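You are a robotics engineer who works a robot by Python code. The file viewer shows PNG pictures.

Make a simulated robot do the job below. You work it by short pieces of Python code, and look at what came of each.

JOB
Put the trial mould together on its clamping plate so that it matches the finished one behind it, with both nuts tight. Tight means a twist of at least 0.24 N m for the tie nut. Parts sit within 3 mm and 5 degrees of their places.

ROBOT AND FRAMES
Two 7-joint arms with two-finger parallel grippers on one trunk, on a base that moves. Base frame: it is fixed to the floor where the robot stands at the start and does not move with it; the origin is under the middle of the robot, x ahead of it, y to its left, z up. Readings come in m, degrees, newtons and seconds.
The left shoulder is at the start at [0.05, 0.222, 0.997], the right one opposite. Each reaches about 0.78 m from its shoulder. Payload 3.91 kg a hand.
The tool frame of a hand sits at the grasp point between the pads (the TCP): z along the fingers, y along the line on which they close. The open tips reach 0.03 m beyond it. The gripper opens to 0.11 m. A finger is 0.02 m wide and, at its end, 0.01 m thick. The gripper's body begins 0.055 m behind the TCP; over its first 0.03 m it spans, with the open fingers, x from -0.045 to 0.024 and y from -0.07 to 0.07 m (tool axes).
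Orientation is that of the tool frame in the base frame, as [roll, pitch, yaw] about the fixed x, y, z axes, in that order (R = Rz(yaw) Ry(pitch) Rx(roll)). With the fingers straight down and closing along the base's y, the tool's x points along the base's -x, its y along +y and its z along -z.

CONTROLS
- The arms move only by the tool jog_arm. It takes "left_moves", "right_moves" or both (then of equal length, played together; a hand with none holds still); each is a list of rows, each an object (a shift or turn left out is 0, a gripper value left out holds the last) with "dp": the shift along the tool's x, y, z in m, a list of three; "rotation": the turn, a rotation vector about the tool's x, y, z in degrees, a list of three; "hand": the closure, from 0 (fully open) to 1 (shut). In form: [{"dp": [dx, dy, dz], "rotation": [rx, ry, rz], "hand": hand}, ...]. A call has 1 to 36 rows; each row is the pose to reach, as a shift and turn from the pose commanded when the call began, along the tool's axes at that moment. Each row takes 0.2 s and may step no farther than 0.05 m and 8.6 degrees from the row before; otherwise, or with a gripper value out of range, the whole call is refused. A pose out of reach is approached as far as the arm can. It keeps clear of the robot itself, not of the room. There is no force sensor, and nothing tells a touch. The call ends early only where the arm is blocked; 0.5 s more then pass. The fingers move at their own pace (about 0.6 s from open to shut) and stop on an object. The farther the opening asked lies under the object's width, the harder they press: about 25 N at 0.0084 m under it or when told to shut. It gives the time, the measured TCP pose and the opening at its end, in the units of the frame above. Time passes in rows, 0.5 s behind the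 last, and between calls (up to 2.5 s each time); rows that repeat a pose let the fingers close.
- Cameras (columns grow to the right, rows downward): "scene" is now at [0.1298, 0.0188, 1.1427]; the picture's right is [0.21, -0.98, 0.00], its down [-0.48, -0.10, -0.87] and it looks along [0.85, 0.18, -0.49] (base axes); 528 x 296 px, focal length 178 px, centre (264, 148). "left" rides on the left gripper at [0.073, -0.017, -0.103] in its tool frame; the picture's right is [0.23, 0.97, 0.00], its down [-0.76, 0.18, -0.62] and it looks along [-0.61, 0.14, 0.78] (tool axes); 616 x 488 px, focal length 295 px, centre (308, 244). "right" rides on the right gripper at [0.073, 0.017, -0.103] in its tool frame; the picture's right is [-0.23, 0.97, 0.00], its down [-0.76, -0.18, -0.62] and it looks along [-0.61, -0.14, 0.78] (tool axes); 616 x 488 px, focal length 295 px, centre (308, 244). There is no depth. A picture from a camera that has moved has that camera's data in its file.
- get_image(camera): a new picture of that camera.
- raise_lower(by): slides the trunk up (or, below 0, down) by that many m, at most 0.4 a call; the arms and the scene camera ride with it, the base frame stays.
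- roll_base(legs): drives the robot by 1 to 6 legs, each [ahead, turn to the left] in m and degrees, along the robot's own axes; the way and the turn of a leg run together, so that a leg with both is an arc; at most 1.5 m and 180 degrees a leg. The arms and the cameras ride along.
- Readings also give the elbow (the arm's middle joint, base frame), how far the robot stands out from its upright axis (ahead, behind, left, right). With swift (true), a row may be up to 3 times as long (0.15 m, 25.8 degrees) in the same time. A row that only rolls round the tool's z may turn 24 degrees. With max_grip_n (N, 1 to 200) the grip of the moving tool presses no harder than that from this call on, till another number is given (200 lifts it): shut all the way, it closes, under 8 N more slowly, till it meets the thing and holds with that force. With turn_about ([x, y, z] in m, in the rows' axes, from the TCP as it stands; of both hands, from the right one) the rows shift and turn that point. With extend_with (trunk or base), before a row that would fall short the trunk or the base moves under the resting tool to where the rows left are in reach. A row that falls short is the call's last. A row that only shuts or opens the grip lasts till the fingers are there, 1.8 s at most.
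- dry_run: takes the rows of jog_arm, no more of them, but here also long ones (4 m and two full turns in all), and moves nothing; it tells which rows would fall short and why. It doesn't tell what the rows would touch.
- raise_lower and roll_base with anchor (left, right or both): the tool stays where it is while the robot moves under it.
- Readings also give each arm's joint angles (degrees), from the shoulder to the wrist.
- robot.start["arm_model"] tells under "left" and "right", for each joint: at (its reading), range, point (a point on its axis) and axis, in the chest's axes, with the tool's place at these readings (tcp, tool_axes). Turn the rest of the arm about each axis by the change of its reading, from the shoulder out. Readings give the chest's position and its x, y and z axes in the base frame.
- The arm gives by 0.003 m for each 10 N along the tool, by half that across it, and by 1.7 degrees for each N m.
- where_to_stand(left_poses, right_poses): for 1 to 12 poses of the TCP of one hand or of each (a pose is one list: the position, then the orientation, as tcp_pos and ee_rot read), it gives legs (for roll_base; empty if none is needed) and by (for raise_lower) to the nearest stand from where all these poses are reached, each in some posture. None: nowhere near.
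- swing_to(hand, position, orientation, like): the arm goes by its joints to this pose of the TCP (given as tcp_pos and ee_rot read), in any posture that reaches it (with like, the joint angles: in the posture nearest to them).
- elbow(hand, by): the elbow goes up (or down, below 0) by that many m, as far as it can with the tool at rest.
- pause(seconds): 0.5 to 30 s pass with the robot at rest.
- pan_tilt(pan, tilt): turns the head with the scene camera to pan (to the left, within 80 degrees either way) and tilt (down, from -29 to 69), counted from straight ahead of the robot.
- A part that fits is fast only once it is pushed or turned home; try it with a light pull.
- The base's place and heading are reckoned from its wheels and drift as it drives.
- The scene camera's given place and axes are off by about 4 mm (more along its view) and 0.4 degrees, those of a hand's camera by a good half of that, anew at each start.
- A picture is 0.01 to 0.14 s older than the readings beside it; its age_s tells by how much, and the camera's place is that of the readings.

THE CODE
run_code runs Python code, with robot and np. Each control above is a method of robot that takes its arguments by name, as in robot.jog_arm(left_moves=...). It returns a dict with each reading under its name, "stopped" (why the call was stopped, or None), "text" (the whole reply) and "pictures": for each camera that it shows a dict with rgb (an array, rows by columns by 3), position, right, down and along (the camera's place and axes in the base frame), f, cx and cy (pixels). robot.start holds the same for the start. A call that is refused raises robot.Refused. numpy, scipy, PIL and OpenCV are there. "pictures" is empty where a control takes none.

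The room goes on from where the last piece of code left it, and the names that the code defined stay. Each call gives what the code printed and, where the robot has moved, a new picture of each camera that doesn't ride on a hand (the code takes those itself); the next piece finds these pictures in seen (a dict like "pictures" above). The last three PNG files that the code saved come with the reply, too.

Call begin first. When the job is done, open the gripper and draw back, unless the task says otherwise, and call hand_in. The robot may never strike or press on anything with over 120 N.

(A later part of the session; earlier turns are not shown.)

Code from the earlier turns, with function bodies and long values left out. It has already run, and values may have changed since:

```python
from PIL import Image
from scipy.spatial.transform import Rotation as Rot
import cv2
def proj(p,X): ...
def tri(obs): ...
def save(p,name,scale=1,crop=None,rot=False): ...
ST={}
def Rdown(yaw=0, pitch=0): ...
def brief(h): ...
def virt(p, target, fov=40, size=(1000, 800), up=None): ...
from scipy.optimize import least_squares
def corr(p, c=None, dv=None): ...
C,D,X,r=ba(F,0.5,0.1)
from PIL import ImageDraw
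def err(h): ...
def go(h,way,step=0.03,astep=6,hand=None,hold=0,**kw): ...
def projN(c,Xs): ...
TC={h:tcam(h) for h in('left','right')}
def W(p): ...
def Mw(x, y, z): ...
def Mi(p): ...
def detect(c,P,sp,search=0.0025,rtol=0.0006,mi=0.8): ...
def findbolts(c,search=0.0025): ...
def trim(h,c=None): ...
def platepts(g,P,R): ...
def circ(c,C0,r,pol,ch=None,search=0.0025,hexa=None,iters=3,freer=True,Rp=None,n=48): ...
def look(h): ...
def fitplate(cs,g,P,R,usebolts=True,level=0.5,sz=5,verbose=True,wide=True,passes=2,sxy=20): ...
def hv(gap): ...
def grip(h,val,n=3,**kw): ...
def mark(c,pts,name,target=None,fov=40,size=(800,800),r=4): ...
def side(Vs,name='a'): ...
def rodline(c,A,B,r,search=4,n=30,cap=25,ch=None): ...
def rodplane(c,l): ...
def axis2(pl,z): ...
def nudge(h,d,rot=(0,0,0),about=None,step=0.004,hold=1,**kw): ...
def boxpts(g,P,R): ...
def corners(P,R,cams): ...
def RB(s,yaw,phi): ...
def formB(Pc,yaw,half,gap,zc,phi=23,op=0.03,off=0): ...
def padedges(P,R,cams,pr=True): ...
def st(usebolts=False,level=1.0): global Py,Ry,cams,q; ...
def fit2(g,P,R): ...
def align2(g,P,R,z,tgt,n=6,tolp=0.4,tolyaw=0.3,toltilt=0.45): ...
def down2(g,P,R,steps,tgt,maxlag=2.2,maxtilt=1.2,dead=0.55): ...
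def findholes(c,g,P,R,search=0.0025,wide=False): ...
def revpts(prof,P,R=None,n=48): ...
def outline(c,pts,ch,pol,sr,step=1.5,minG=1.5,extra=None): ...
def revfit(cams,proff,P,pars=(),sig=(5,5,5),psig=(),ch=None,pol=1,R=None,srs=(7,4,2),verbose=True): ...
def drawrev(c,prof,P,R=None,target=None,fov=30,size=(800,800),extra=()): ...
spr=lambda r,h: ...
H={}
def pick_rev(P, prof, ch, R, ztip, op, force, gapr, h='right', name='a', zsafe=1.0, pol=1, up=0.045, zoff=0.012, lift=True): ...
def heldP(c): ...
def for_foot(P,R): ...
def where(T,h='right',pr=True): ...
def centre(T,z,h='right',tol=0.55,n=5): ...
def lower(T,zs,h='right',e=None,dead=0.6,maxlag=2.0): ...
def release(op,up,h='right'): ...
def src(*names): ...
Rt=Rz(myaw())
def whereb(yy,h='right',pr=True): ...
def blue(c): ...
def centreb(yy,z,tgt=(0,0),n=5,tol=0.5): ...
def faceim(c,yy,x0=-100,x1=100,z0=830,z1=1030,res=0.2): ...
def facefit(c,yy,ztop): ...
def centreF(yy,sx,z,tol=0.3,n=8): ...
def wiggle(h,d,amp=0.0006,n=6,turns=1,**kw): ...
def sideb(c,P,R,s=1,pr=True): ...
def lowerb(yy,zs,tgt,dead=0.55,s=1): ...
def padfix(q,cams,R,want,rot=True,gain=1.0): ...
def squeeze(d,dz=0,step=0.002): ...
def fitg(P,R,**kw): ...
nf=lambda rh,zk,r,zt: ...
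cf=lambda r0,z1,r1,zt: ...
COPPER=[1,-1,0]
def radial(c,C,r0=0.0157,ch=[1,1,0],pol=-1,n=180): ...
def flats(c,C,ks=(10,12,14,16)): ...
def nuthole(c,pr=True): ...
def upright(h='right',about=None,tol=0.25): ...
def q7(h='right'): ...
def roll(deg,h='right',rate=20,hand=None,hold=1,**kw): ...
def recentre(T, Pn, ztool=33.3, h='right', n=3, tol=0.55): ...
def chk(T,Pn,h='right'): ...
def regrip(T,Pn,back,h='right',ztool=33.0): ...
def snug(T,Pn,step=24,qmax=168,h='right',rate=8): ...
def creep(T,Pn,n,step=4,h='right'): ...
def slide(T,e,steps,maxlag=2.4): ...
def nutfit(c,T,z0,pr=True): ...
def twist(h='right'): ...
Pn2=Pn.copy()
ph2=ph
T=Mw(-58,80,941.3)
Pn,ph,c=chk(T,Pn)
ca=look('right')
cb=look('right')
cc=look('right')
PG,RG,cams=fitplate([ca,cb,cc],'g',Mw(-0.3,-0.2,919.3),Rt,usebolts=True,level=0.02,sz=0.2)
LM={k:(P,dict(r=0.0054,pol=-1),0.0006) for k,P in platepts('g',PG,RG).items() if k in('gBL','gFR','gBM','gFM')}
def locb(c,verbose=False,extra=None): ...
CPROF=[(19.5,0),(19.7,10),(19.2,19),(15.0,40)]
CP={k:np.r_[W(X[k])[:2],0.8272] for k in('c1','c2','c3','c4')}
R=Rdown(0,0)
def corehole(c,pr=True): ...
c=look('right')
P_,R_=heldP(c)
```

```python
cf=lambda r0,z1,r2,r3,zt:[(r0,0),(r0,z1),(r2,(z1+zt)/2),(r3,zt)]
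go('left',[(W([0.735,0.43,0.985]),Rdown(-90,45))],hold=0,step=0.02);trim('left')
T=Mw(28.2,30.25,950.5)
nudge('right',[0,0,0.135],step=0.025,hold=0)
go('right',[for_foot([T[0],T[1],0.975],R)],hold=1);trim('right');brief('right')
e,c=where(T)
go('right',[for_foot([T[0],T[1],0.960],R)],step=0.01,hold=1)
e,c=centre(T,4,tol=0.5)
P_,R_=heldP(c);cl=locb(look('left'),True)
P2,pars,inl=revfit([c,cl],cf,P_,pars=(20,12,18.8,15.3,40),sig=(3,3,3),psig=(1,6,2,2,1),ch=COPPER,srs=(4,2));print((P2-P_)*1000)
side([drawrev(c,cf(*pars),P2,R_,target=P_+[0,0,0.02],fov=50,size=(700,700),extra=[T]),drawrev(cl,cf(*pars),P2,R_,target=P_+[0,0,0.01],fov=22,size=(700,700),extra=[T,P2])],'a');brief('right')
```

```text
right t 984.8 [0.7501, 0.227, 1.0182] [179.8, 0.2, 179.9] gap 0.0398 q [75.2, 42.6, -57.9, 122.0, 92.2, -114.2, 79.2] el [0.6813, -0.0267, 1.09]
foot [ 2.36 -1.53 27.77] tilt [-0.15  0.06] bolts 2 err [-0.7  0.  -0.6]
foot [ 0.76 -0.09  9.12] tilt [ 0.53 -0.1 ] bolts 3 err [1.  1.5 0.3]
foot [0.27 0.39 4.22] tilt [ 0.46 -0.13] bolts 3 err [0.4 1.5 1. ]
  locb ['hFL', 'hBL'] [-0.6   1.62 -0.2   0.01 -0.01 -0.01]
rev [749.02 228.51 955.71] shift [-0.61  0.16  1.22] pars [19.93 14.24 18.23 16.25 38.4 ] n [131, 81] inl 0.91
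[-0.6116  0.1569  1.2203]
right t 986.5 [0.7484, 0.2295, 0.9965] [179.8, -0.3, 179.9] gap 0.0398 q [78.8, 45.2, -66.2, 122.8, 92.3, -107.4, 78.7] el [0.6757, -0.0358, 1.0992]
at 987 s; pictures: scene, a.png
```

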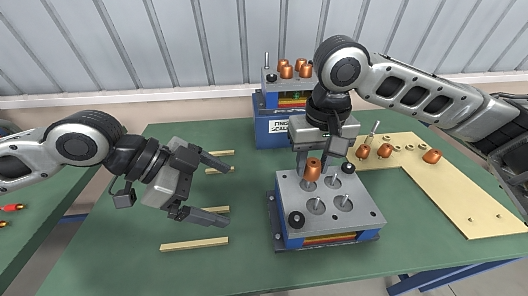

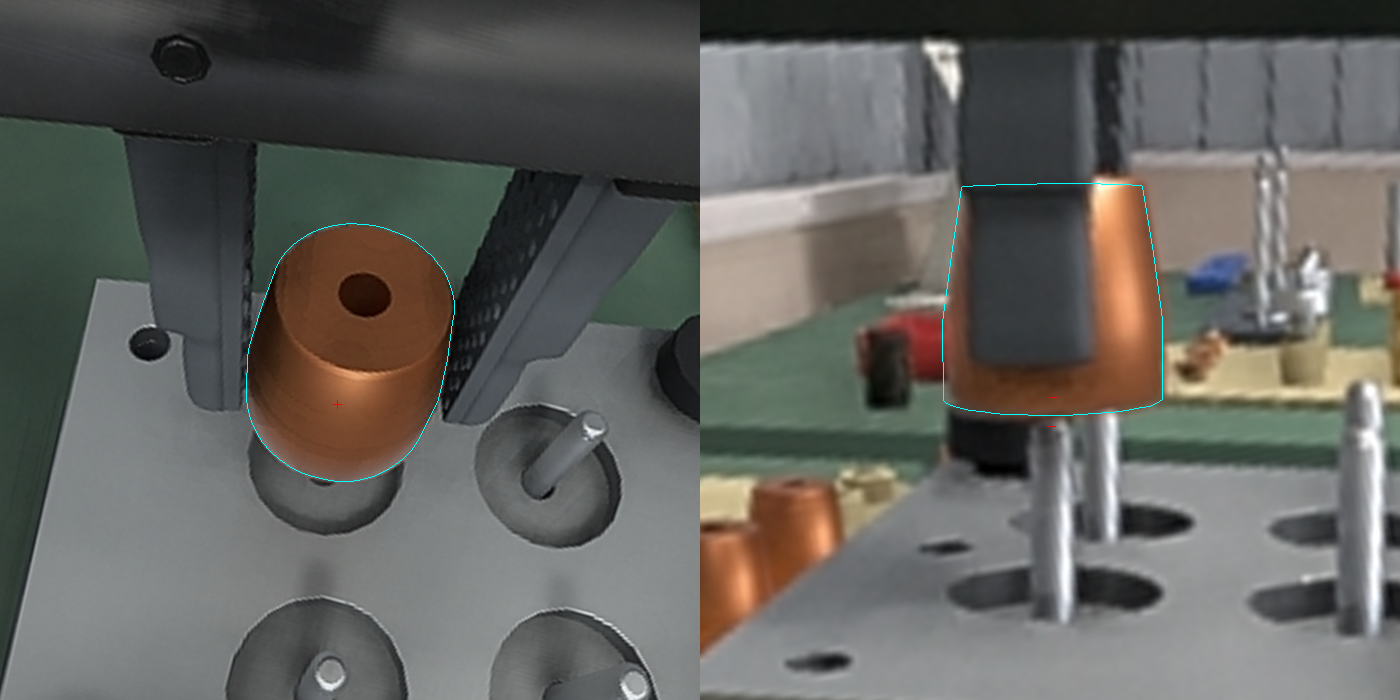

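```python
CPROF=[(19.9,0),(19.9,13),(18.3,26.5),(16,39.8)]
H['P'][0]+=0.0005
def plumb(c,h='right',tol=0.3):
    P,Rp=heldP(c);rv=np.degrees(np.cross(Rp.apply([0,0,1]),[0,0,1]))
    if np.linalg.norm(rv)>tol: nudge(h,[0,0,0],rot=rv*0.9,about=P)
plumb(c)
e,c=centre(T,3,tol=0.45)
e,c,ok=slide(T,e,[2,2,2,3,4,6,6,5,2.5,2,2.5,2.5,2])
P_,R_=heldP(c);cl=look('left');corehole(c)
side([drawrev(c,CPROF,P_,R_,target=P_+[0,0,0.02],fov=50,size=(700,700),extra=[T]),drawrev(cl,CPROF,P_,R_,target=P_+[0,0,0.02],fov=22,size=(700,700),extra=[T])],'a');print(ok)
```

```text
foot [-1.04  0.5   4.37] tilt [-0.09 -0.04] bolts 3 err [-1.8  0.9  1.3]
foot [0.13 0.29 3.19] tilt [-0.03 -0.06] bolts 3 err [-0.2  1.1  0.1]
foot [0.14 0.34 0.97] tilt [-0.08 -0.08] bolts 3 err [ 0.4  1.7 -0.9]
foot [ 0.58  0.48 -1.52] tilt [0.06 0.  ] bolts 3 err [ 0.2  0.4 -0.6]
foot [-0.43 -0.15 -4.45] tilt [-0.02 -0.03] bolts 2 err [0.1 1.9 0.5]
foot [-0.18 -0.3  -7.26] tilt [ 0.05 -0.09] bolts 2 err [-0.4  0.7  1.5]
foot [ -0.92  -0.4  -11.35] tilt [-0.01  0.05] bolts 2 err [-0.4  0.9  0.1]
foot [  0.35   1.23 -14.98] tilt [ 0.01 -0.01] bolts 1 err [0.6 1.6 0.8]
foot [ -0.03  -0.78 -23.27] tilt [-0.05  0.04] bolts 2 err [-0.7  2.9 -0.1]
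foot [  0.11   0.64 -26.89] tilt [ 0.09 -0.04] bolts 1 err [-1.4  1.3  0.9]
foot [ -0.47   0.39 -29.08] tilt [-0.08 -0.09] bolts 1 err [-0.6  1.2 -0.5]
foot [  0.18  -0.14 -31.85] tilt [-0.08 -0.07] bolts 1 err [0.  3.1 0.6]
foot [  0.45  -1.04 -34.85] tilt [0.05 0.12] bolts 1 err [0.9 1.7 0.4]
foot [ -0.17  -0.74 -36.79] tilt [0.04 0.21] bolts 1 err [-0.1  0.8  0.4]
foot [ -0.18  -0.93 -38.96] tilt [0.05 0.11] bolts 1 err [-1.1  0.5  0.2]
top hole off the model by [-0.02  0.14] r 4.67 inl 0.92
True
at 996 s; pictures: scene, a.png
```

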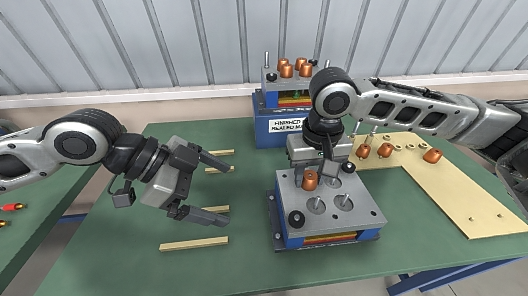

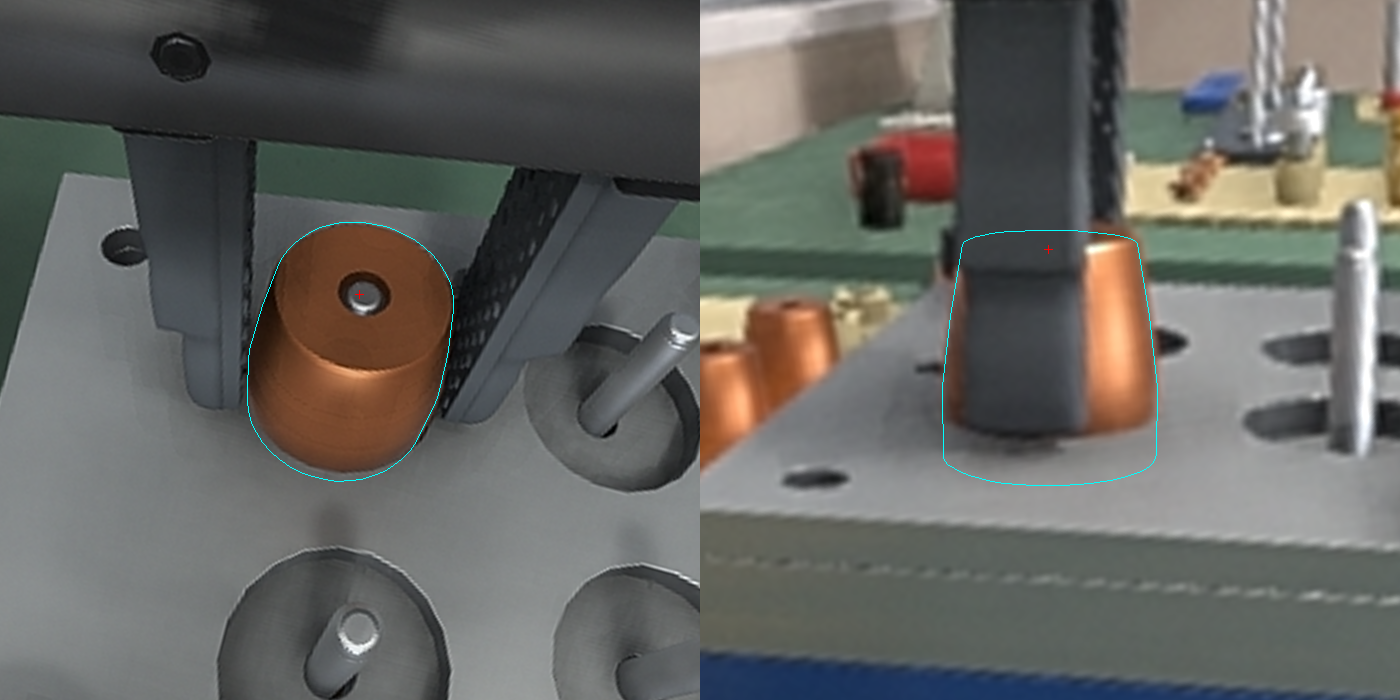

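```python
e,c,ok=slide(T,e,[1.2,1.2,1.0],maxlag=2.0)
nudge('right',[0,0,0.002],tol=0.012)
release(0.047,0.065)
c=locb(look('right'));cl=look('left')
def coreat(c,x,y,pr=True):
    P,_,inl=revfit([c],lambda:[(19.9,8.5),(19.9,13),(18.3,26.5),(16,39.8)],Mw(x,y,911.3),sig=(1,1,4),ch=COPPER,srs=(5,3,2),verbose=False)
    if pr: print('core',x,y,np.round(Mi(P)-[x,y,911.3],2),'inl',round(inl,2))
    return P
P_=coreat(c,28,30)
side([drawrev(c,CPROF,P_,target=P_+[0,0,0.02],fov=50,size=(700,700)),drawrev(cl,CPROF,P_,target=P_+[0,0,0.02],fov=22,size=(700,700))],'b')
def getcore(k):
    pick_rev(CP[k],CPROF,COPPER,R,0.8272+0.0112,0.058,200,(0.036,0.042),up=0.05,zsafe=1.015)
    c=look('right');t=corehole(c);P_,R_=heldP(c)
    P2,_,inl=revfit([c],lambda:CPROF,P_,sig=(3,3,0.1),ch=COPPER,srs=(4,2))
    if np.linalg.norm(t[:2])<1.5: H['P']+=c['R'].inv().apply(np.r_[(t[:2]/1000+(P2-P_)[:2])/2,0])
    else: raise RuntimeError('core shifted in hand')
getcore('c3')
```

```text
foot [ -0.93   0.05 -39.05] tilt [0.12 0.25] bolts 1 err [-0.6  0.6 -0.2]
foot [ -0.69   0.05 -39.46] tilt [0.13 0.22] bolts 1 err [-0.9  0.6  0.6]
foot [ -0.1   -0.39 -39.09] tilt [0.13 0.26] bolts 1 err [-1.3  0.6  1.6]
contact, lag 3.3
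core 28 30 [-0.04  0.22 -0.27] inl 1.0
rev [ 855.35 -243.44  827.2 ] shift [ 1.25  0.21 -0.  ] pars [] n [154] inl 0.95
rev [ 855.64 -243.61  827.2 ] shift [ 0.29 -0.18 -0.  ] pars [] n [202] inl 0.81
  to go [-0.64 -0.44 -1.99]
rev [ 853.6  -244.04  827.2 ] shift [-2.04 -0.42 -0.  ] pars [] n [200] inl 0.65
  to go [ 1.51  0.43 -0.41]
rev [ 855.78 -243.03  827.2 ] shift [ 2.18  1.   -0.  ] pars [] n [198] inl 0.94
  to go [-0.56  0.26  2.12]
gap 0.039 H [-0.6301 -0.0275 42.822 ]
top hole off the model by [ 0.65 -0.11] r 4.73 inl 1.0
rev [ 855.92 -244.4   839.92] shift [0.63 0.08 0.04] pars [] n [131] inl 0.86
at 1011 s; pictures: scene, b.png, a.png
```

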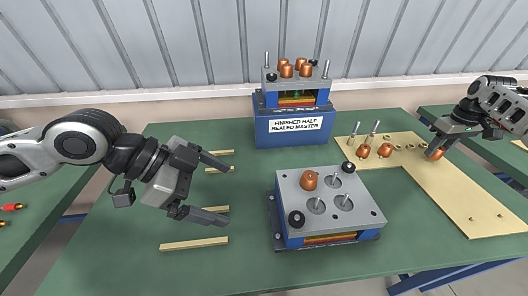

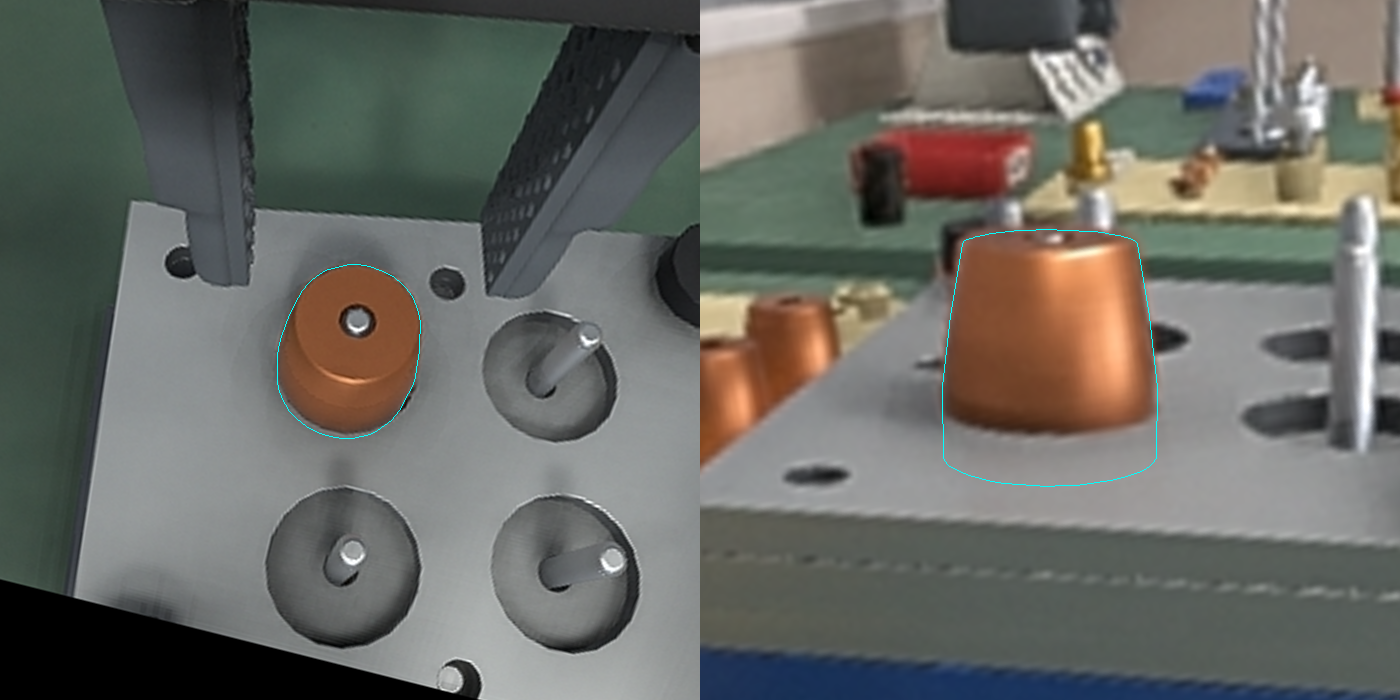

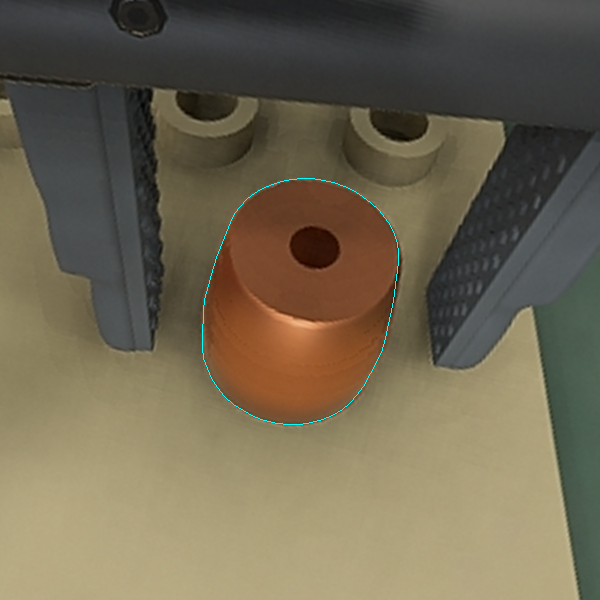

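```python
def hovercore(x,y):
    T=Mw(x+0.2,y+0.25,950.5)
    nudge('right',[0,0,0.135],step=0.025,hold=0)
    go('right',[for_foot([T[0],T[1],0.975],R)],hold=1);trim('right')
    go('right',[for_foot([T[0],T[1],0.961],R)],step=0.01,hold=1)
    e,c=where(T);plumb(c)
    e,c=centre(T,6,tol=0.9)
    P_,R_=heldP(c);cl=locb(look('left'))
    P2,_,inl=revfit([c,cl],lambda:CPROF,P_,sig=(3,3,3),ch=COPPER,srs=(4,2))
    side([drawrev(c,CPROF,P2,R_,target=P_+[0,0,0.02],fov=50,size=(600,600),extra=[T]),drawrev(cl,CPROF,P2,R_,target=P_+[0,0,0.01],fov=22,size=(600,600),extra=[T,P2])],'a')
    if inl<0.6 or np.linalg.norm(P2-P_)>0.003: raise RuntimeError('check core')
    H['P']=c['R'].inv().apply(P2-c['tcp']);print('H',H['P']*1000)
    return T
def setcore(T,x,y):
    e,c=centre(T,3,tol=0.45)
    steps=np.array([2,2,2,3,4,6,6,5,2.5,2,2.5,2.5,2]);steps=steps*(e[2]+38.5)/steps.sum()
    e,c,ok=slide(T,e,steps,maxlag=2.8)
    if not ok and e[2]>-38: 
        P_,R_=heldP(c);side([drawrev(c,CPROF,P_,R_,target=P_+[0,0,0.02],fov=50,size=(700,700),extra=[T]),drawrev(look('left'),CPROF,P_,R_,target=P_+[0,0,0.02],fov=22,size=(700,700),extra=[T])],'b');raise RuntimeError('hang')
    if ok: e,c,ok=slide(T,e,[1.2,1.2,1.0,1.0],maxlag=1.8)
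    nudge('right',[0,0,0.002],tol=0.012)
    release(0.047,0.065)
    c=locb(look('right'));cl=look('left');P_=coreat(c,x,y)
    side([drawrev(c,CPROF,P_,target=P_+[0,0,0.02],fov=50,size=(600,600)),drawrev(cl,CPROF,P_,target=P_+[0,0,0.02],fov=22,size=(600,600))],'b')
T=hovercore(28,-30);setcore(T,28,-30)
```

```text
foot [ 0.55 -0.01 10.68] tilt [ 0.04 -0.03] bolts 2 err [-0.2 -0.3  0.7]
foot [ 0.55 -0.01 10.68] tilt [ 0.04 -0.03] bolts 2 err [-0.2 -0.3  0.7]
foot [-0.05 -1.22  4.96] tilt [ 0.05 -0.1 ] bolts 2 err [-0.4 -1.8 -1.1]
foot [ 0.16 -0.38  5.64] tilt [ 0.08 -0.  ] bolts 2 err [-0.3 -1.  -0.9]
rev [747.49 167.74 957.33] shift [-0.75  0.15  1.42] pars [] n [131, 73] inl 0.87
H [-0.5106  0.1121 41.4071]
foot [-0.6  -0.23  7.05] tilt [ 0.08 -0.  ] bolts 2 err [-0.3 -1.  -0.9]
foot [-0.19  0.58  3.67] tilt [-0.03 -0.02] bolts 2 err [ 0.  -0.8 -1.3]
foot [-0.07  0.48  3.64] tilt [-0.01  0.01] bolts 2 err [ 0.1 -0.4 -1.3]
foot [-0.04 -0.49  3.58] tilt [0.01 0.02] bolts 2 err [-0.2 -0.3 -0.6]
foot [-0.87 -0.47  3.3 ] tilt [ 0.05 -0.04] bolts 2 err [-2.1  0.  -1.2]
foot [0.29 0.3  3.2 ] tilt [ 0.09 -0.  ] bolts 2 err [-1.1 -0.9 -1. ]
foot [ 0.52 -0.65  1.53] tilt [ 0.14 -0.11] bolts 2 err [ 0.6 -1.8 -0.6]
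foot [ 0.75  0.24 -0.64] tilt [-0.01 -0.1 ] bolts 2 err [ 0.8 -2.  -2.3]
foot [-0.06  0.44 -2.86] tilt [ 0.13 -0.  ] bolts 2 err [ 1.3 -0.2 -1.2]
foot [ 0.06  0.27 -5.67] tilt [ 0.05 -0.03] bolts 2 err [-0.8 -1.3  0. ]
foot [-0.58  1.1  -9.82] tilt [ 0.04 -0.08] bolts 2 err [-0.8  0.1  0.8]
foot [  0.69   0.21 -15.13] tilt [ 0.06 -0.  ] bolts 2 err [-0.1  0.1  1.7]
foot [  0.32  -0.15 -21.67] tilt [ 0.16 -0.08] bolts 2 err [-0.6  0.1 -0.2]
foot [  0.96  -0.19 -26.79] tilt [ 0.06 -0.02] bolts 2 err [ 0.2 -1.7  0.1]
foot [  0.22  -0.18 -29.95] tilt [ 0.09 -0.07] bolts 2 err [ 0.  -1.  -0.7]
foot [  0.26  -0.19 -31.22] tilt [ 0.09 -0.05] bolts 2 err [ 1.1 -1.8 -0.6]
foot [ -0.05   0.54 -33.02] tilt [ 0.01 -0.09] bolts 2 err [ 1.1  0.1 -0.8]
foot [ -0.56  -0.57 -36.35] tilt [-0.29  0.02] bolts 2 err [ 0.3 -1.3 -1.1]
foot [ -0.43  -0.57 -37.62] tilt [-0.12 -0.07] bolts 2 err [-0.8 -1.7  0.6]
foot [ -0.32  -0.72 -38.74] tilt [-0.31 -0.08] bolts 2 err [-0.4 -0.1 -0. ]
foot [ -0.    -0.11 -38.89] tilt [-0.35  0.04] bolts 2 err [-0.2 -2.5  1.4]
foot [ -0.21  -0.07 -39.2 ] tilt [-0.61 -0.09] bolts 2 err [-0.6 -2.4  2.1]
contact, lag 1.8
core 28 -30 [-0.03  0.26  0.25] inl 1.0
at 1035 s; pictures: scene, a.png, b.png
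```

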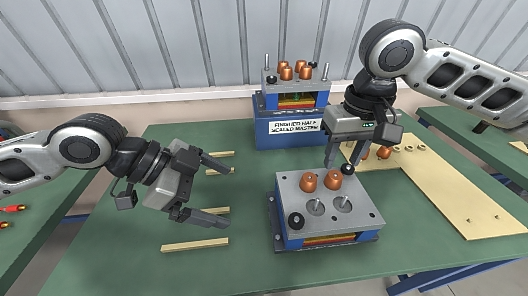

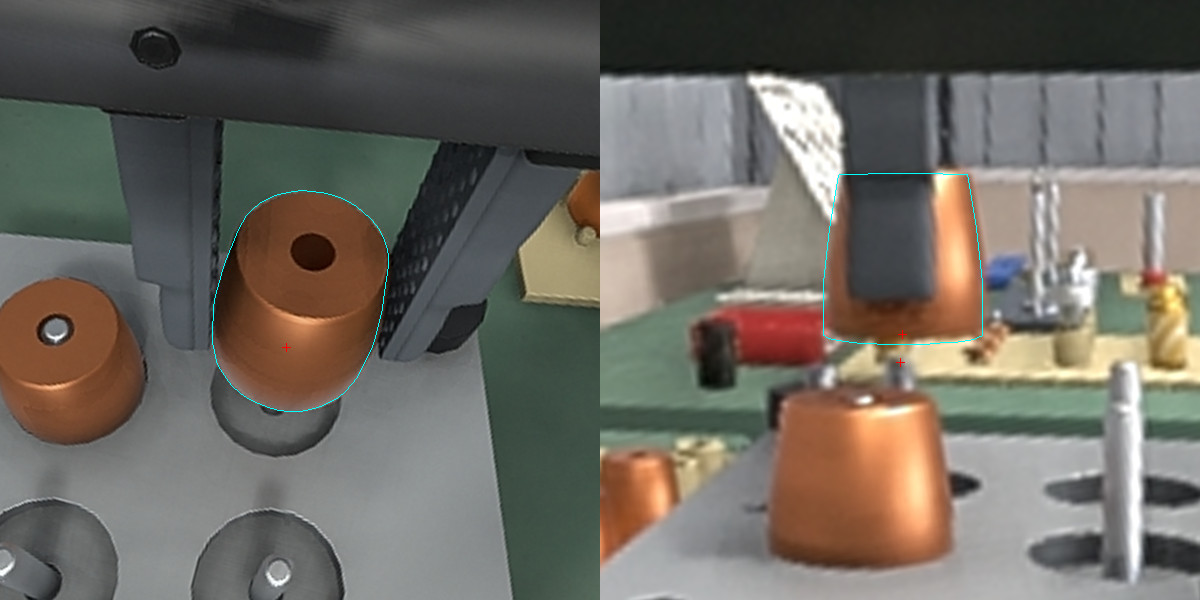

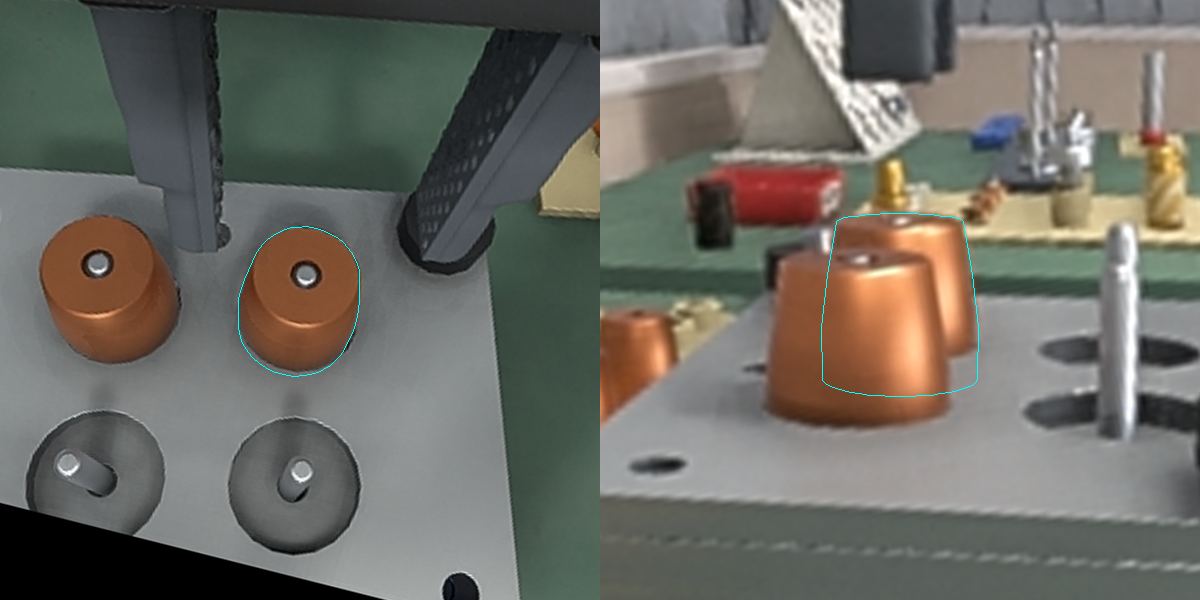

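```python
getcore('c2')
import shutil;shutil.copy('a.png','c.png')
T=hovercore(-28,-30);setcore(T,-28,-30)
```

```text
rev [ 902.2  -108.31  827.2 ] shift [ 0.52 -0.53 -0.  ] pars [] n [155] inl 0.75
rev [ 901.92 -107.98  827.2 ] shift [-0.28  0.32 -0.  ] pars [] n [198] inl 0.95
  to go [1.69 0.69 1.6 ]
rev [ 902.38 -107.01  827.2 ] shift [ 0.47  0.97 -0.  ] pars [] n [202] inl 0.7
  to go [ 0.46  0.57 -1.12]
gap 0.0393 H [ 0.5986 -0.0543 39.5824]
top hole off the model by [-0.44  0.09] r 4.64 inl 1.0
rev [ 901.96 -107.71  839.88] shift [ 1.27  0.3  -1.89] pars [] n [132] inl 0.9
foot [ 1.39  0.12 11.09] tilt [-0.07 -0.07] bolts 4 err [1.5 0.3 0.9]
foot [ 1.39  0.12 11.09] tilt [-0.07 -0.07] bolts 4 err [1.5 0.3 0.9]
foot [-0.47  0.56  4.58] tilt [-0.02 -0.02] bolts 4 err [ 0.7 -0.1 -0.1]
foot [0.75 1.14 5.91] tilt [-0.06 -0.02] bolts 4 err [ 1.2  0.3 -0.1]
foot [-0.22  0.17  6.94] tilt [-0.07  0.01] bolts 4 err [ 0.1  1.2 -0. ]
rev [691.71 169.25 956.65] shift [-0.17 -0.08 -0.56] pars [] n [120, 82] inl 0.7
H [ 0.3548  0.0537 40.1398]
foot [-0.39  0.09  6.38] tilt [-0.07  0.01] bolts 4 err [ 0.1  1.2 -0. ]
foot [ 0.49 -0.68  2.25] tilt [-0.1  -0.05] bolts 4 err [ 2.3  1.2 -0.1]
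foot [ 0.37 -0.65  2.3 ] tilt [-0.1  -0.05] bolts 4 err [ 2.6  0.6 -0.1]
foot [-0.43  0.52  2.3 ] tilt [-0.08  0.04] bolts 4 err [0.5 0.6 0.4]
foot [-0.36  0.5   2.36] tilt [-0.09  0.03] bolts 4 err [0.2 1.  0.5]
foot [0.87 0.15 2.27] tilt [-0.01 -0.04] bolts 4 err [ 2.2  2.5 -0.2]
foot [-0.31 -0.79  0.01] tilt [-0.1  -0.09] bolts 4 err [ 1.1  0.2 -0.9]
foot [-0.08 -0.17 -1.62] tilt [-0.03 -0.02] bolts 4 err [ 2.6  1.1 -0.4]
foot [-0.96 -0.24 -3.93] tilt [-0.09 -0.06] bolts 4 err [ 0.3  1.  -0.5]
foot [-0.43  0.13 -7.02] tilt [-0.05 -0.11] bolts 4 err [ 0.4  0.4 -0.6]
foot [ -0.23   0.27 -10.58] tilt [ 0.03 -0.15] bolts 4 err [ 1.1  2.  -0.7]
foot [  0.49   0.24 -16.19] tilt [-0.09 -0.05] bolts 3 err [1.2 1.8 0.3]
foot [ -0.39  -0.01 -22.88] tilt [-0.02 -0.08] bolts 3 err [ 1.2  2.5 -1.7]
foot [  0.12   0.66 -27.57] tilt [-0.15 -0.07] bolts 3 err [ 1.   1.1 -0.1]
foot [ -0.87   0.74 -30.21] tilt [ 0.   -0.05] bolts 3 err [ 0.6  1.8 -0.5]
foot [ -0.04  -0.11 -32.11] tilt [-0.08 -0.05] bolts 3 err [-0.8  0.3 -0.6]
foot [  0.04  -0.25 -34.18] tilt [-0.05 -0.02] bolts 3 err [ 0.6  1.5 -0.5]
foot [  0.09  -0.36 -36.96] tilt [-0.05 -0.08] bolts 3 err [ 1.8  0.3 -1.2]
foot [  0.31  -1.11 -38.63] tilt [-0.03 -0.07] bolts 3 err [ 1.6  0.4 -0.3]
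foot [  0.64  -0.49 -39.63] tilt [-0.04  0.07] bolts 2 err [ 0.8  0.7 -1.3]
foot [  0.42  -0.25 -39.65] tilt [-0.17  0.15] bolts 3 err [ 1.1  0.7 -0.1]
foot [  0.49  -0.24 -39.81] tilt [-0.08  0.3 ] bolts 3 err [1.2 0.8 0.8]
contact, lag 2.2
core -28 -30 [-0.01  0.14  0.33] inl 0.99
at 1067 s; pictures: scene, c.png, a.png, b.png
```

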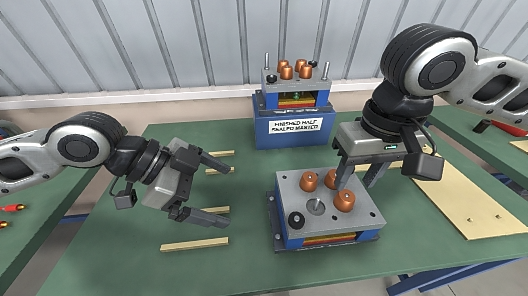

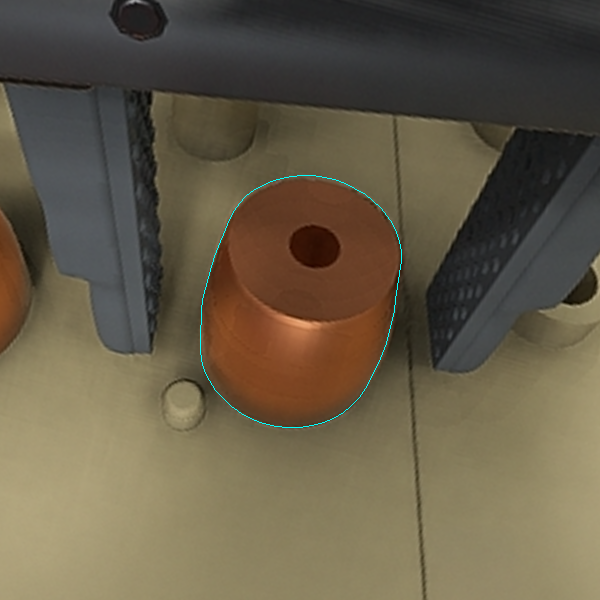

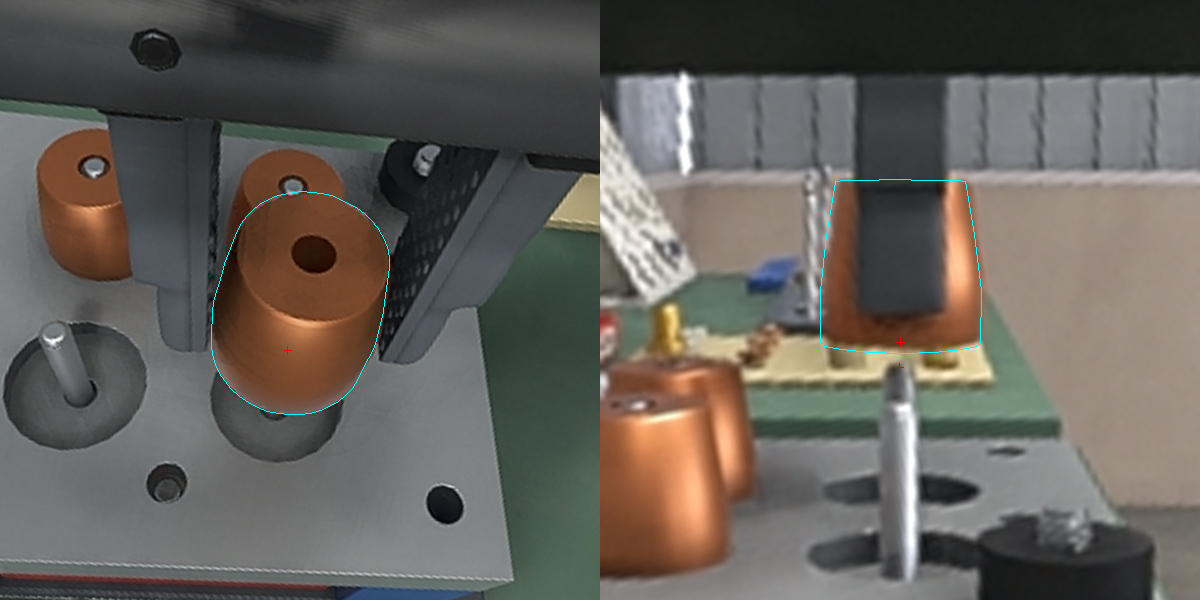

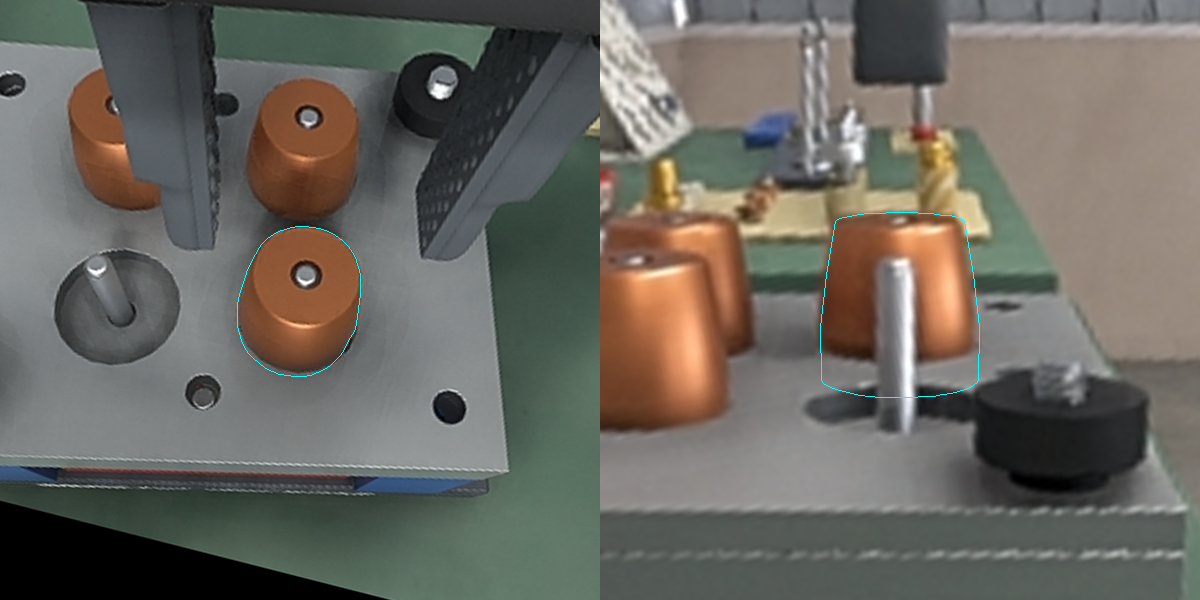

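```python
getcore('c1')
shutil.copy('a.png','c.png')
T=hovercore(-28,30);setcore(T,-28,30)
```

```text
rev [909.17 -30.18 827.2 ] shift [ 1.99  0.12 -0.  ] pars [] n [153] inl 0.95
rev [906.34 -29.65 827.2 ] shift [-2.83  0.53 -0.  ] pars [] n [200] inl 0.67
  to go [ 3.19  0.42 -1.1 ]
rev [907.86 -30.09 827.2 ] shift [ 1.52 -0.44 -0.  ] pars [] n [201] inl 0.7
  to go [ 0.01  0.13 -0.65]
gap 0.0395 H [-0.0226  0.0861 40.0556]
top hole off the model by [-0.2   0.23] r 4.63 inl 1.0
rev [910.06 -31.84 841.09] shift [ 1.02 -0.02 -1.79] pars [] n [133] inl 0.9
foot [ 2.85 -1.16  9.79] tilt [ 0.11 -0.04] bolts 2 err [ 2.2 -0.8 -1.2]
foot [ 2.85 -1.16  9.8 ] tilt [ 0.11 -0.04] bolts 2 err [ 2.2 -0.8 -1.2]
foot [-0.12 -0.75  4.98] tilt [ 0.17 -0.19] bolts 3 err [ 2.9 -1.  -1.7]
rev [693.1  228.34 954.76] shift [-0.15 -0.05 -0.49] pars [] n [116, 84] inl 0.69
H [-0.2811  0.1364 40.5451]
foot [-0.27 -0.8   4.5 ] tilt [ 0.17 -0.19] bolts 3 err [ 2.9 -1.  -1.7]
foot [ 0.69 -1.03  3.28] tilt [ 0.08 -0.13] bolts 3 err [ 3.5 -1.8 -1.6]
foot [0.04 0.07 3.1 ] tilt [ 0.11 -0.13] bolts 3 err [ 3.3 -1.1 -2.4]
foot [0.24 0.02 0.86] tilt [ 0.17 -0.1 ] bolts 3 err [ 3.  -0.7 -0.8]
foot [ 0.37 -0.04 -0.72] tilt [ 0.11 -0.11] bolts 3 err [ 2.5 -2.3 -1.3]
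foot [ 0.59 -1.23 -2.37] tilt [ 0.09 -0.13] bolts 3 err [ 3.2 -3.1 -1.1]
foot [-0.07 -0.36 -5.72] tilt [ 0.11 -0.07] bolts 3 err [ 3.2 -4.  -0.7]
foot [-0.13 -0.33 -9.14] tilt [ 0.17 -0.07] bolts 3 err [ 3.7 -2.8 -0.6]
foot [ -0.48   0.53 -14.74] tilt [ 0.17 -0.11] bolts 3 err [ 2.5 -1.2 -0.1]
foot [ -0.26   0.5  -21.19] tilt [ 0.07 -0.13] bolts 2 err [ 3.6 -1.6 -0.7]
foot [ -0.05   0.24 -26.71] tilt [ 0.08 -0.09] bolts 2 err [ 3.3 -1.7 -0.4]
foot [ -0.12  -0.53 -28.53] tilt [ 0.05 -0.09] bolts 3 err [ 3.3 -1.5 -0.3]
foot [ -0.    -0.5  -30.49] tilt [ 0.03 -0.03] bolts 3 err [ 3.6 -1.7 -0.4]
foot [  0.28   0.23 -32.35] tilt [-0.05 -0.05] bolts 3 err [ 4.  -1.1 -0.5]
foot [  0.35  -0.12 -35.49] tilt [0.07 0.01] bolts 3 err [ 3.7 -2.8 -0.3]
foot [  0.19  -0.18 -37.03] tilt [0.06 0.07] bolts 3 err [ 4.2 -2.  -0.5]
foot [ -0.03  -0.27 -38.86] tilt [0.03 0.19] bolts 4 err [ 3.4 -3.1 -0.9]
foot [  0.06  -0.21 -39.78] tilt [0.06 0.12] bolts 3 err [ 2.9 -2.4 -0.9]
foot [  0.06  -0.21 -39.78] tilt [0.05 0.08] bolts 3 err [ 2.9 -2.4  0.1]
foot [  0.05  -0.2  -39.78] tilt [0.03 0.03] bolts 3 err [ 2.9 -2.4  1.1]
core -28 30 [ 0.14  0.16 -0.08] inl 1.0
at 1097 s; pictures: scene, c.png, a.png, b.png
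```

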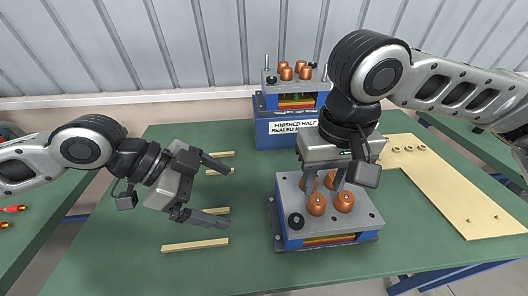

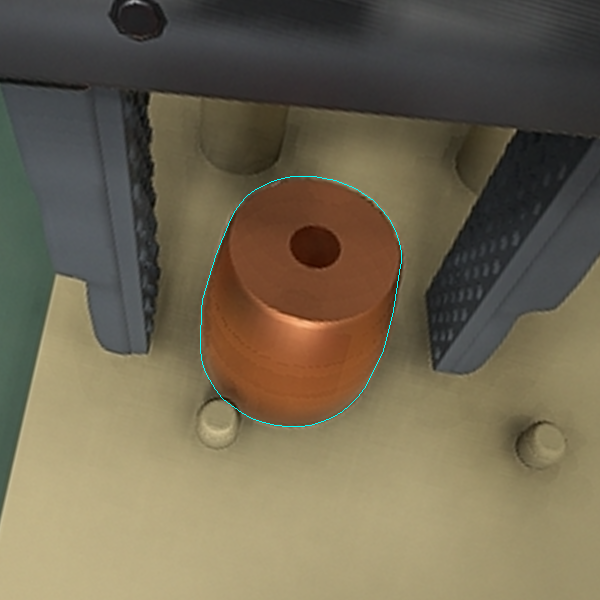

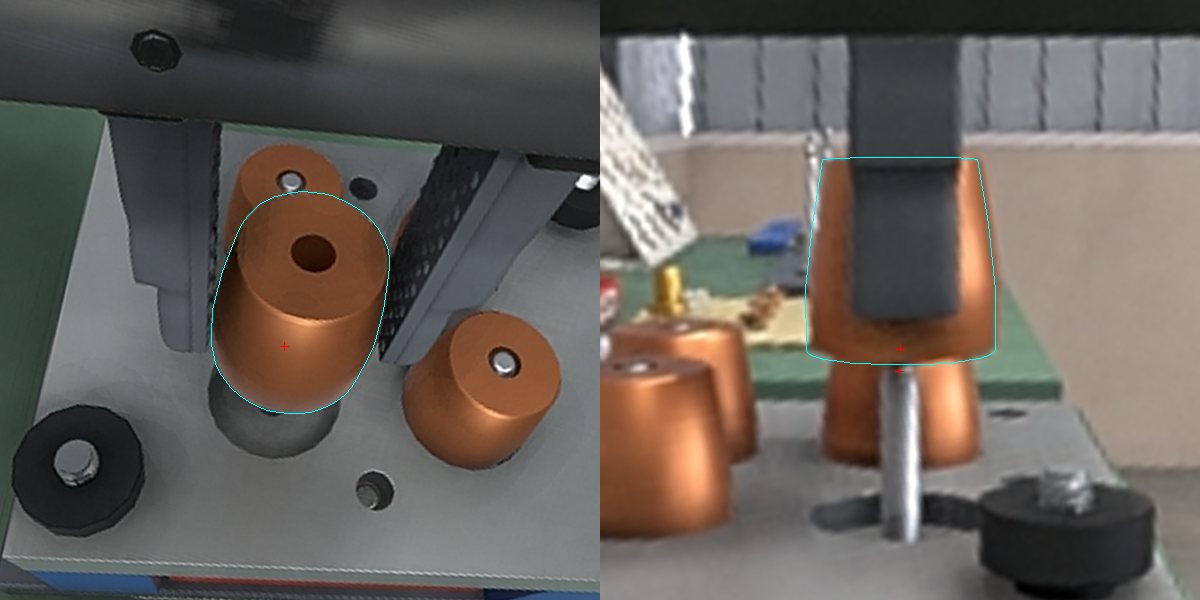

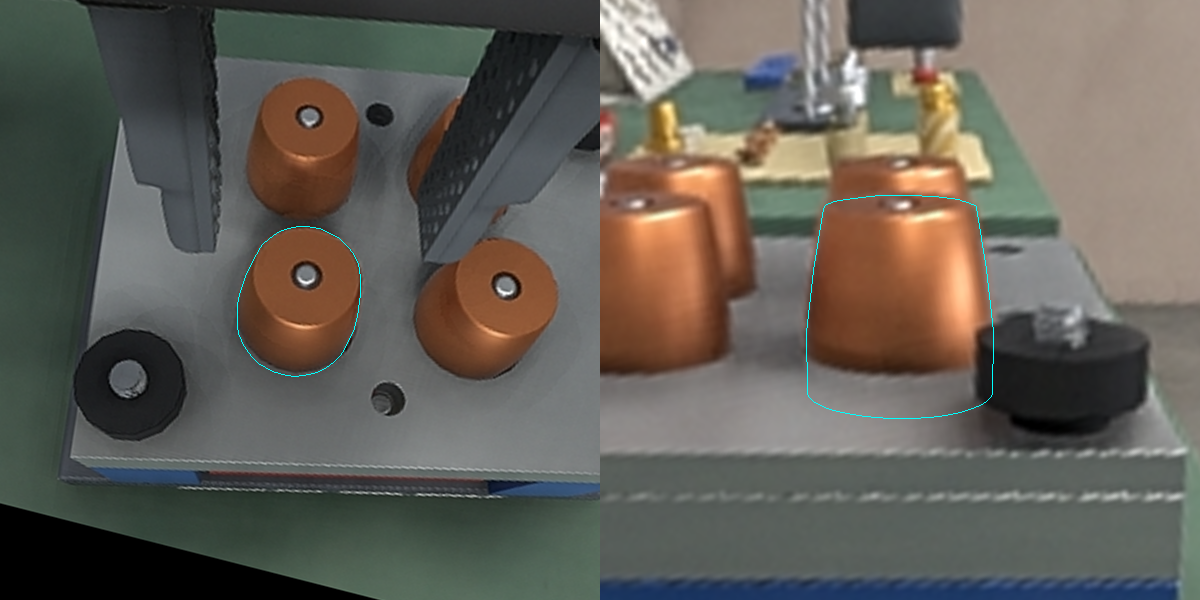

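```python
L1=np.array([0.973,-0.016,0.88]);L2=np.array([0.969,-0.089,0.88])
go('right',[([0.76,0.08,1.03],Rdown(0,0)),([0.87,-0.03,0.96],Rdown(0,25))],hand=hv(0.1),hold=0)
go('right',[([0.885,-0.03,0.915],Rdown(0,35))],step=0.015,hold=1);c1=look('right');brief('right')
go('right',[([0.90,-0.12,0.915],Rdown(45,30))],step=0.02,hold=1);c2=look('right');brief('right')
side([virt(c1,(L1+L2)/2,50,(800,800)),virt(c2,(L1+L2)/2,50,(800,800))],'a');save(c2,'b',1.5,rot=True)
```

```text
right t 1100.7 [0.8865, -0.0335, 0.9161] [180.0, 34.9, 179.7] gap 0.0997 q [61.8, 82.7, -72.4, 106.1, 64.7, -50.3, 34.1] el [0.5133, -0.137, 1.1174]
right t 1102.8 [0.9004, -0.1222, 0.9156] [-180.0, 29.9, -135.2] gap 0.0997 q [65.9, 73.7, -69.7, 63.1, 111.2, -67.9, -60.3] el [0.5543, -0.1245, 1.1076]
at 1103 s; pictures: scene, a.png, b.png
```

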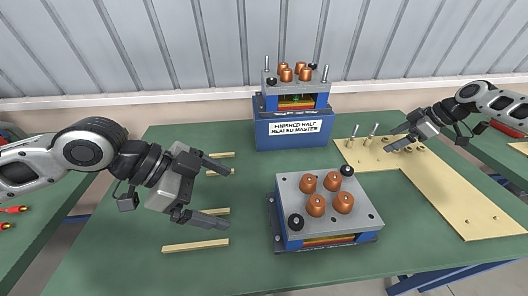

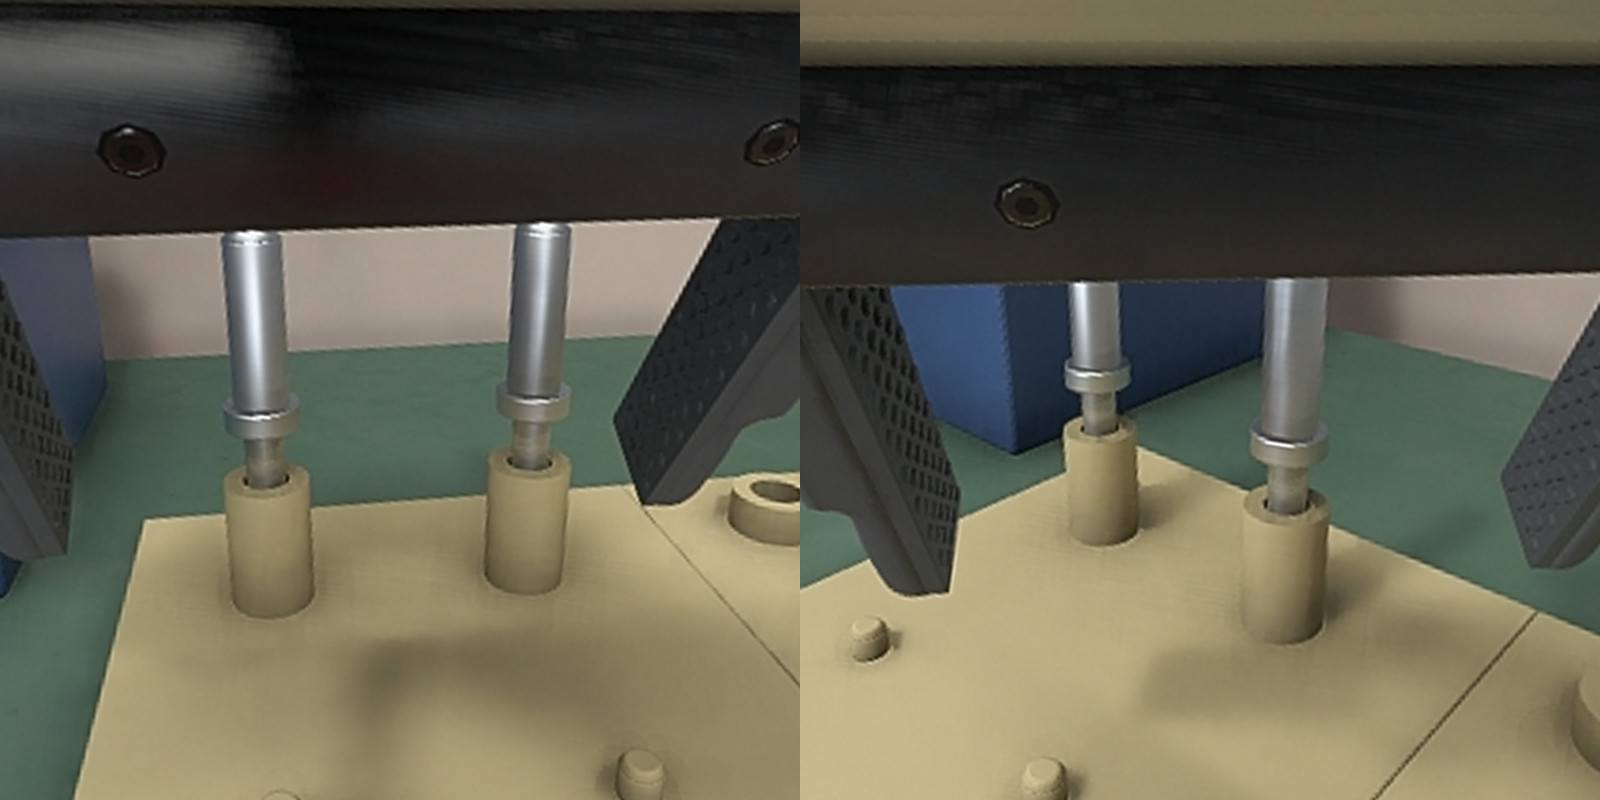

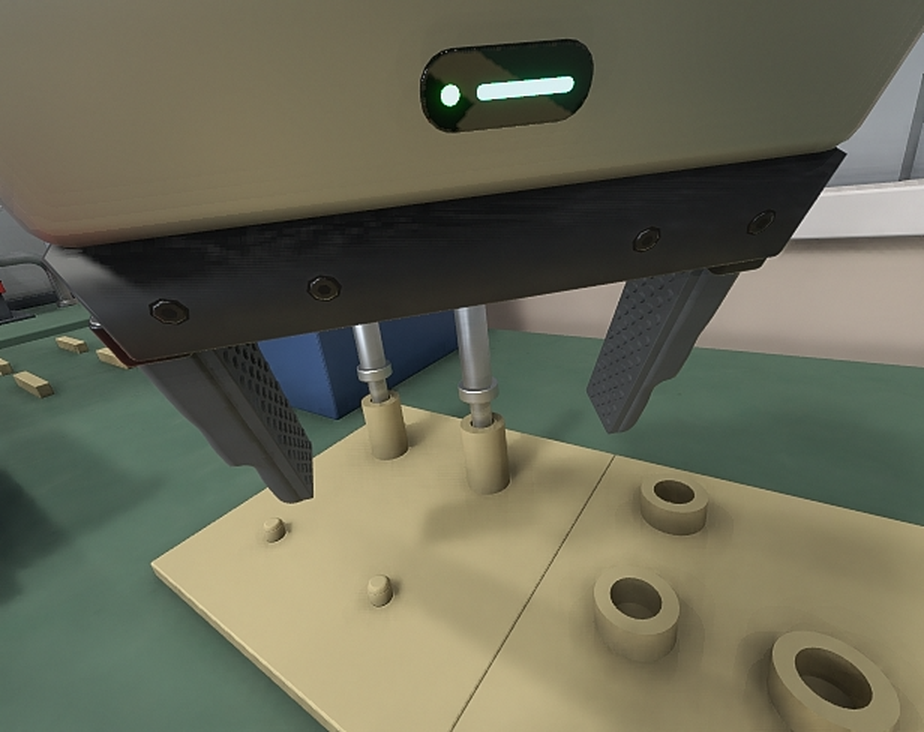

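```python
V1=virt(c1,(L1+L2)/2,50,(800,800));V2=virt(c2,(L1+L2)/2,50,(800,800))
LP={}
for k,(a,b) in dict(l1=((266,482),(299,429)),l2=((529,463),(486,504))).items():
    P,rs=tri([(V1,*a),(V2,*b)]);print(k,P*1000,rs)
    pl=[]
    for c in(c1,c2):
        l=rodline(c,np.r_[P[:2],0.882],np.r_[P[:2],0.905 if c is c2 else 0.915],0.007,search=3);print('  ',l['off'],l['score'],l['n']);pl.append(rodplane(c,l))
    a0,a1=axis2(pl,0.88),axis2(pl,0.91);print('  axis',a0*1000,a1*1000);LP[k]=(a0+a1)/2
def vert(c,P,z0=0.82,z1=0.935,hw=0.02,res=0.00015):
    # rectified picture of the vertical plane through P that faces the camera
    v=np.r_[(P-c['position'])[:2],0];v/=np.linalg.norm(v);r=np.cross(v,[0,0,1.])
    us=np.arange(-hw,hw,res);zs=np.arange(z1,z0,-res);U,Z=np.meshgrid(us,zs);Q=np.r_[P[:2],0]+U[...,None]*r+Z[...,None]*[0,0,1.]
    uv=projN(c,Q);im=Image.fromarray(cv2.remap(c['rgb'],(uv[...,0]-0.5).astype('f4'),(uv[...,1]-0.5).astype('f4'),cv2.INTER_CUBIC));d=ImageDraw.Draw(im)
    for z in np.arange(np.ceil(z0*200)/200,z1,0.005):
        y=(z1-z)/res;d.line([(0,y),(25,y)],fill='red');d.text((27,y-5),'%d'%round(z*1000),fill='red')
    for u in np.arange(-0.015,0.0151,0.005): d.line([((u+hw)/res,0),((u+hw)/res,14)],fill='red')
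    return dict(rgb=np.array(im))
side([vert(c,LP[k]) for k in LP for c in(c1,c2)],'a')
```

```text
l1 [965.9464 -16.6214 862.0836] [array([-0.3, -1.3]), array([-0.2,  1.1])]
   (np.float64(0.1), np.float64(0.05)) 7.57 30
   (np.float64(0.25), np.float64(0.45)) 8.86 26
  axis [966.1365 -16.6955 880.    ] [966.4809 -16.6624 910.    ]
l2 [964.5869 -86.4044 862.4861] [array([-0.3, -1.3]), array([-0.3,  1.4])]
   (np.float64(-0.0), np.float64(0.15)) 8.1 30
   (np.float64(-0.05), np.float64(0.25)) 5.74 30
  axis [964.531  -86.3779 880.    ] [964.7456 -86.5558 910.    ]
at 1103 s; pictures: a.png
```

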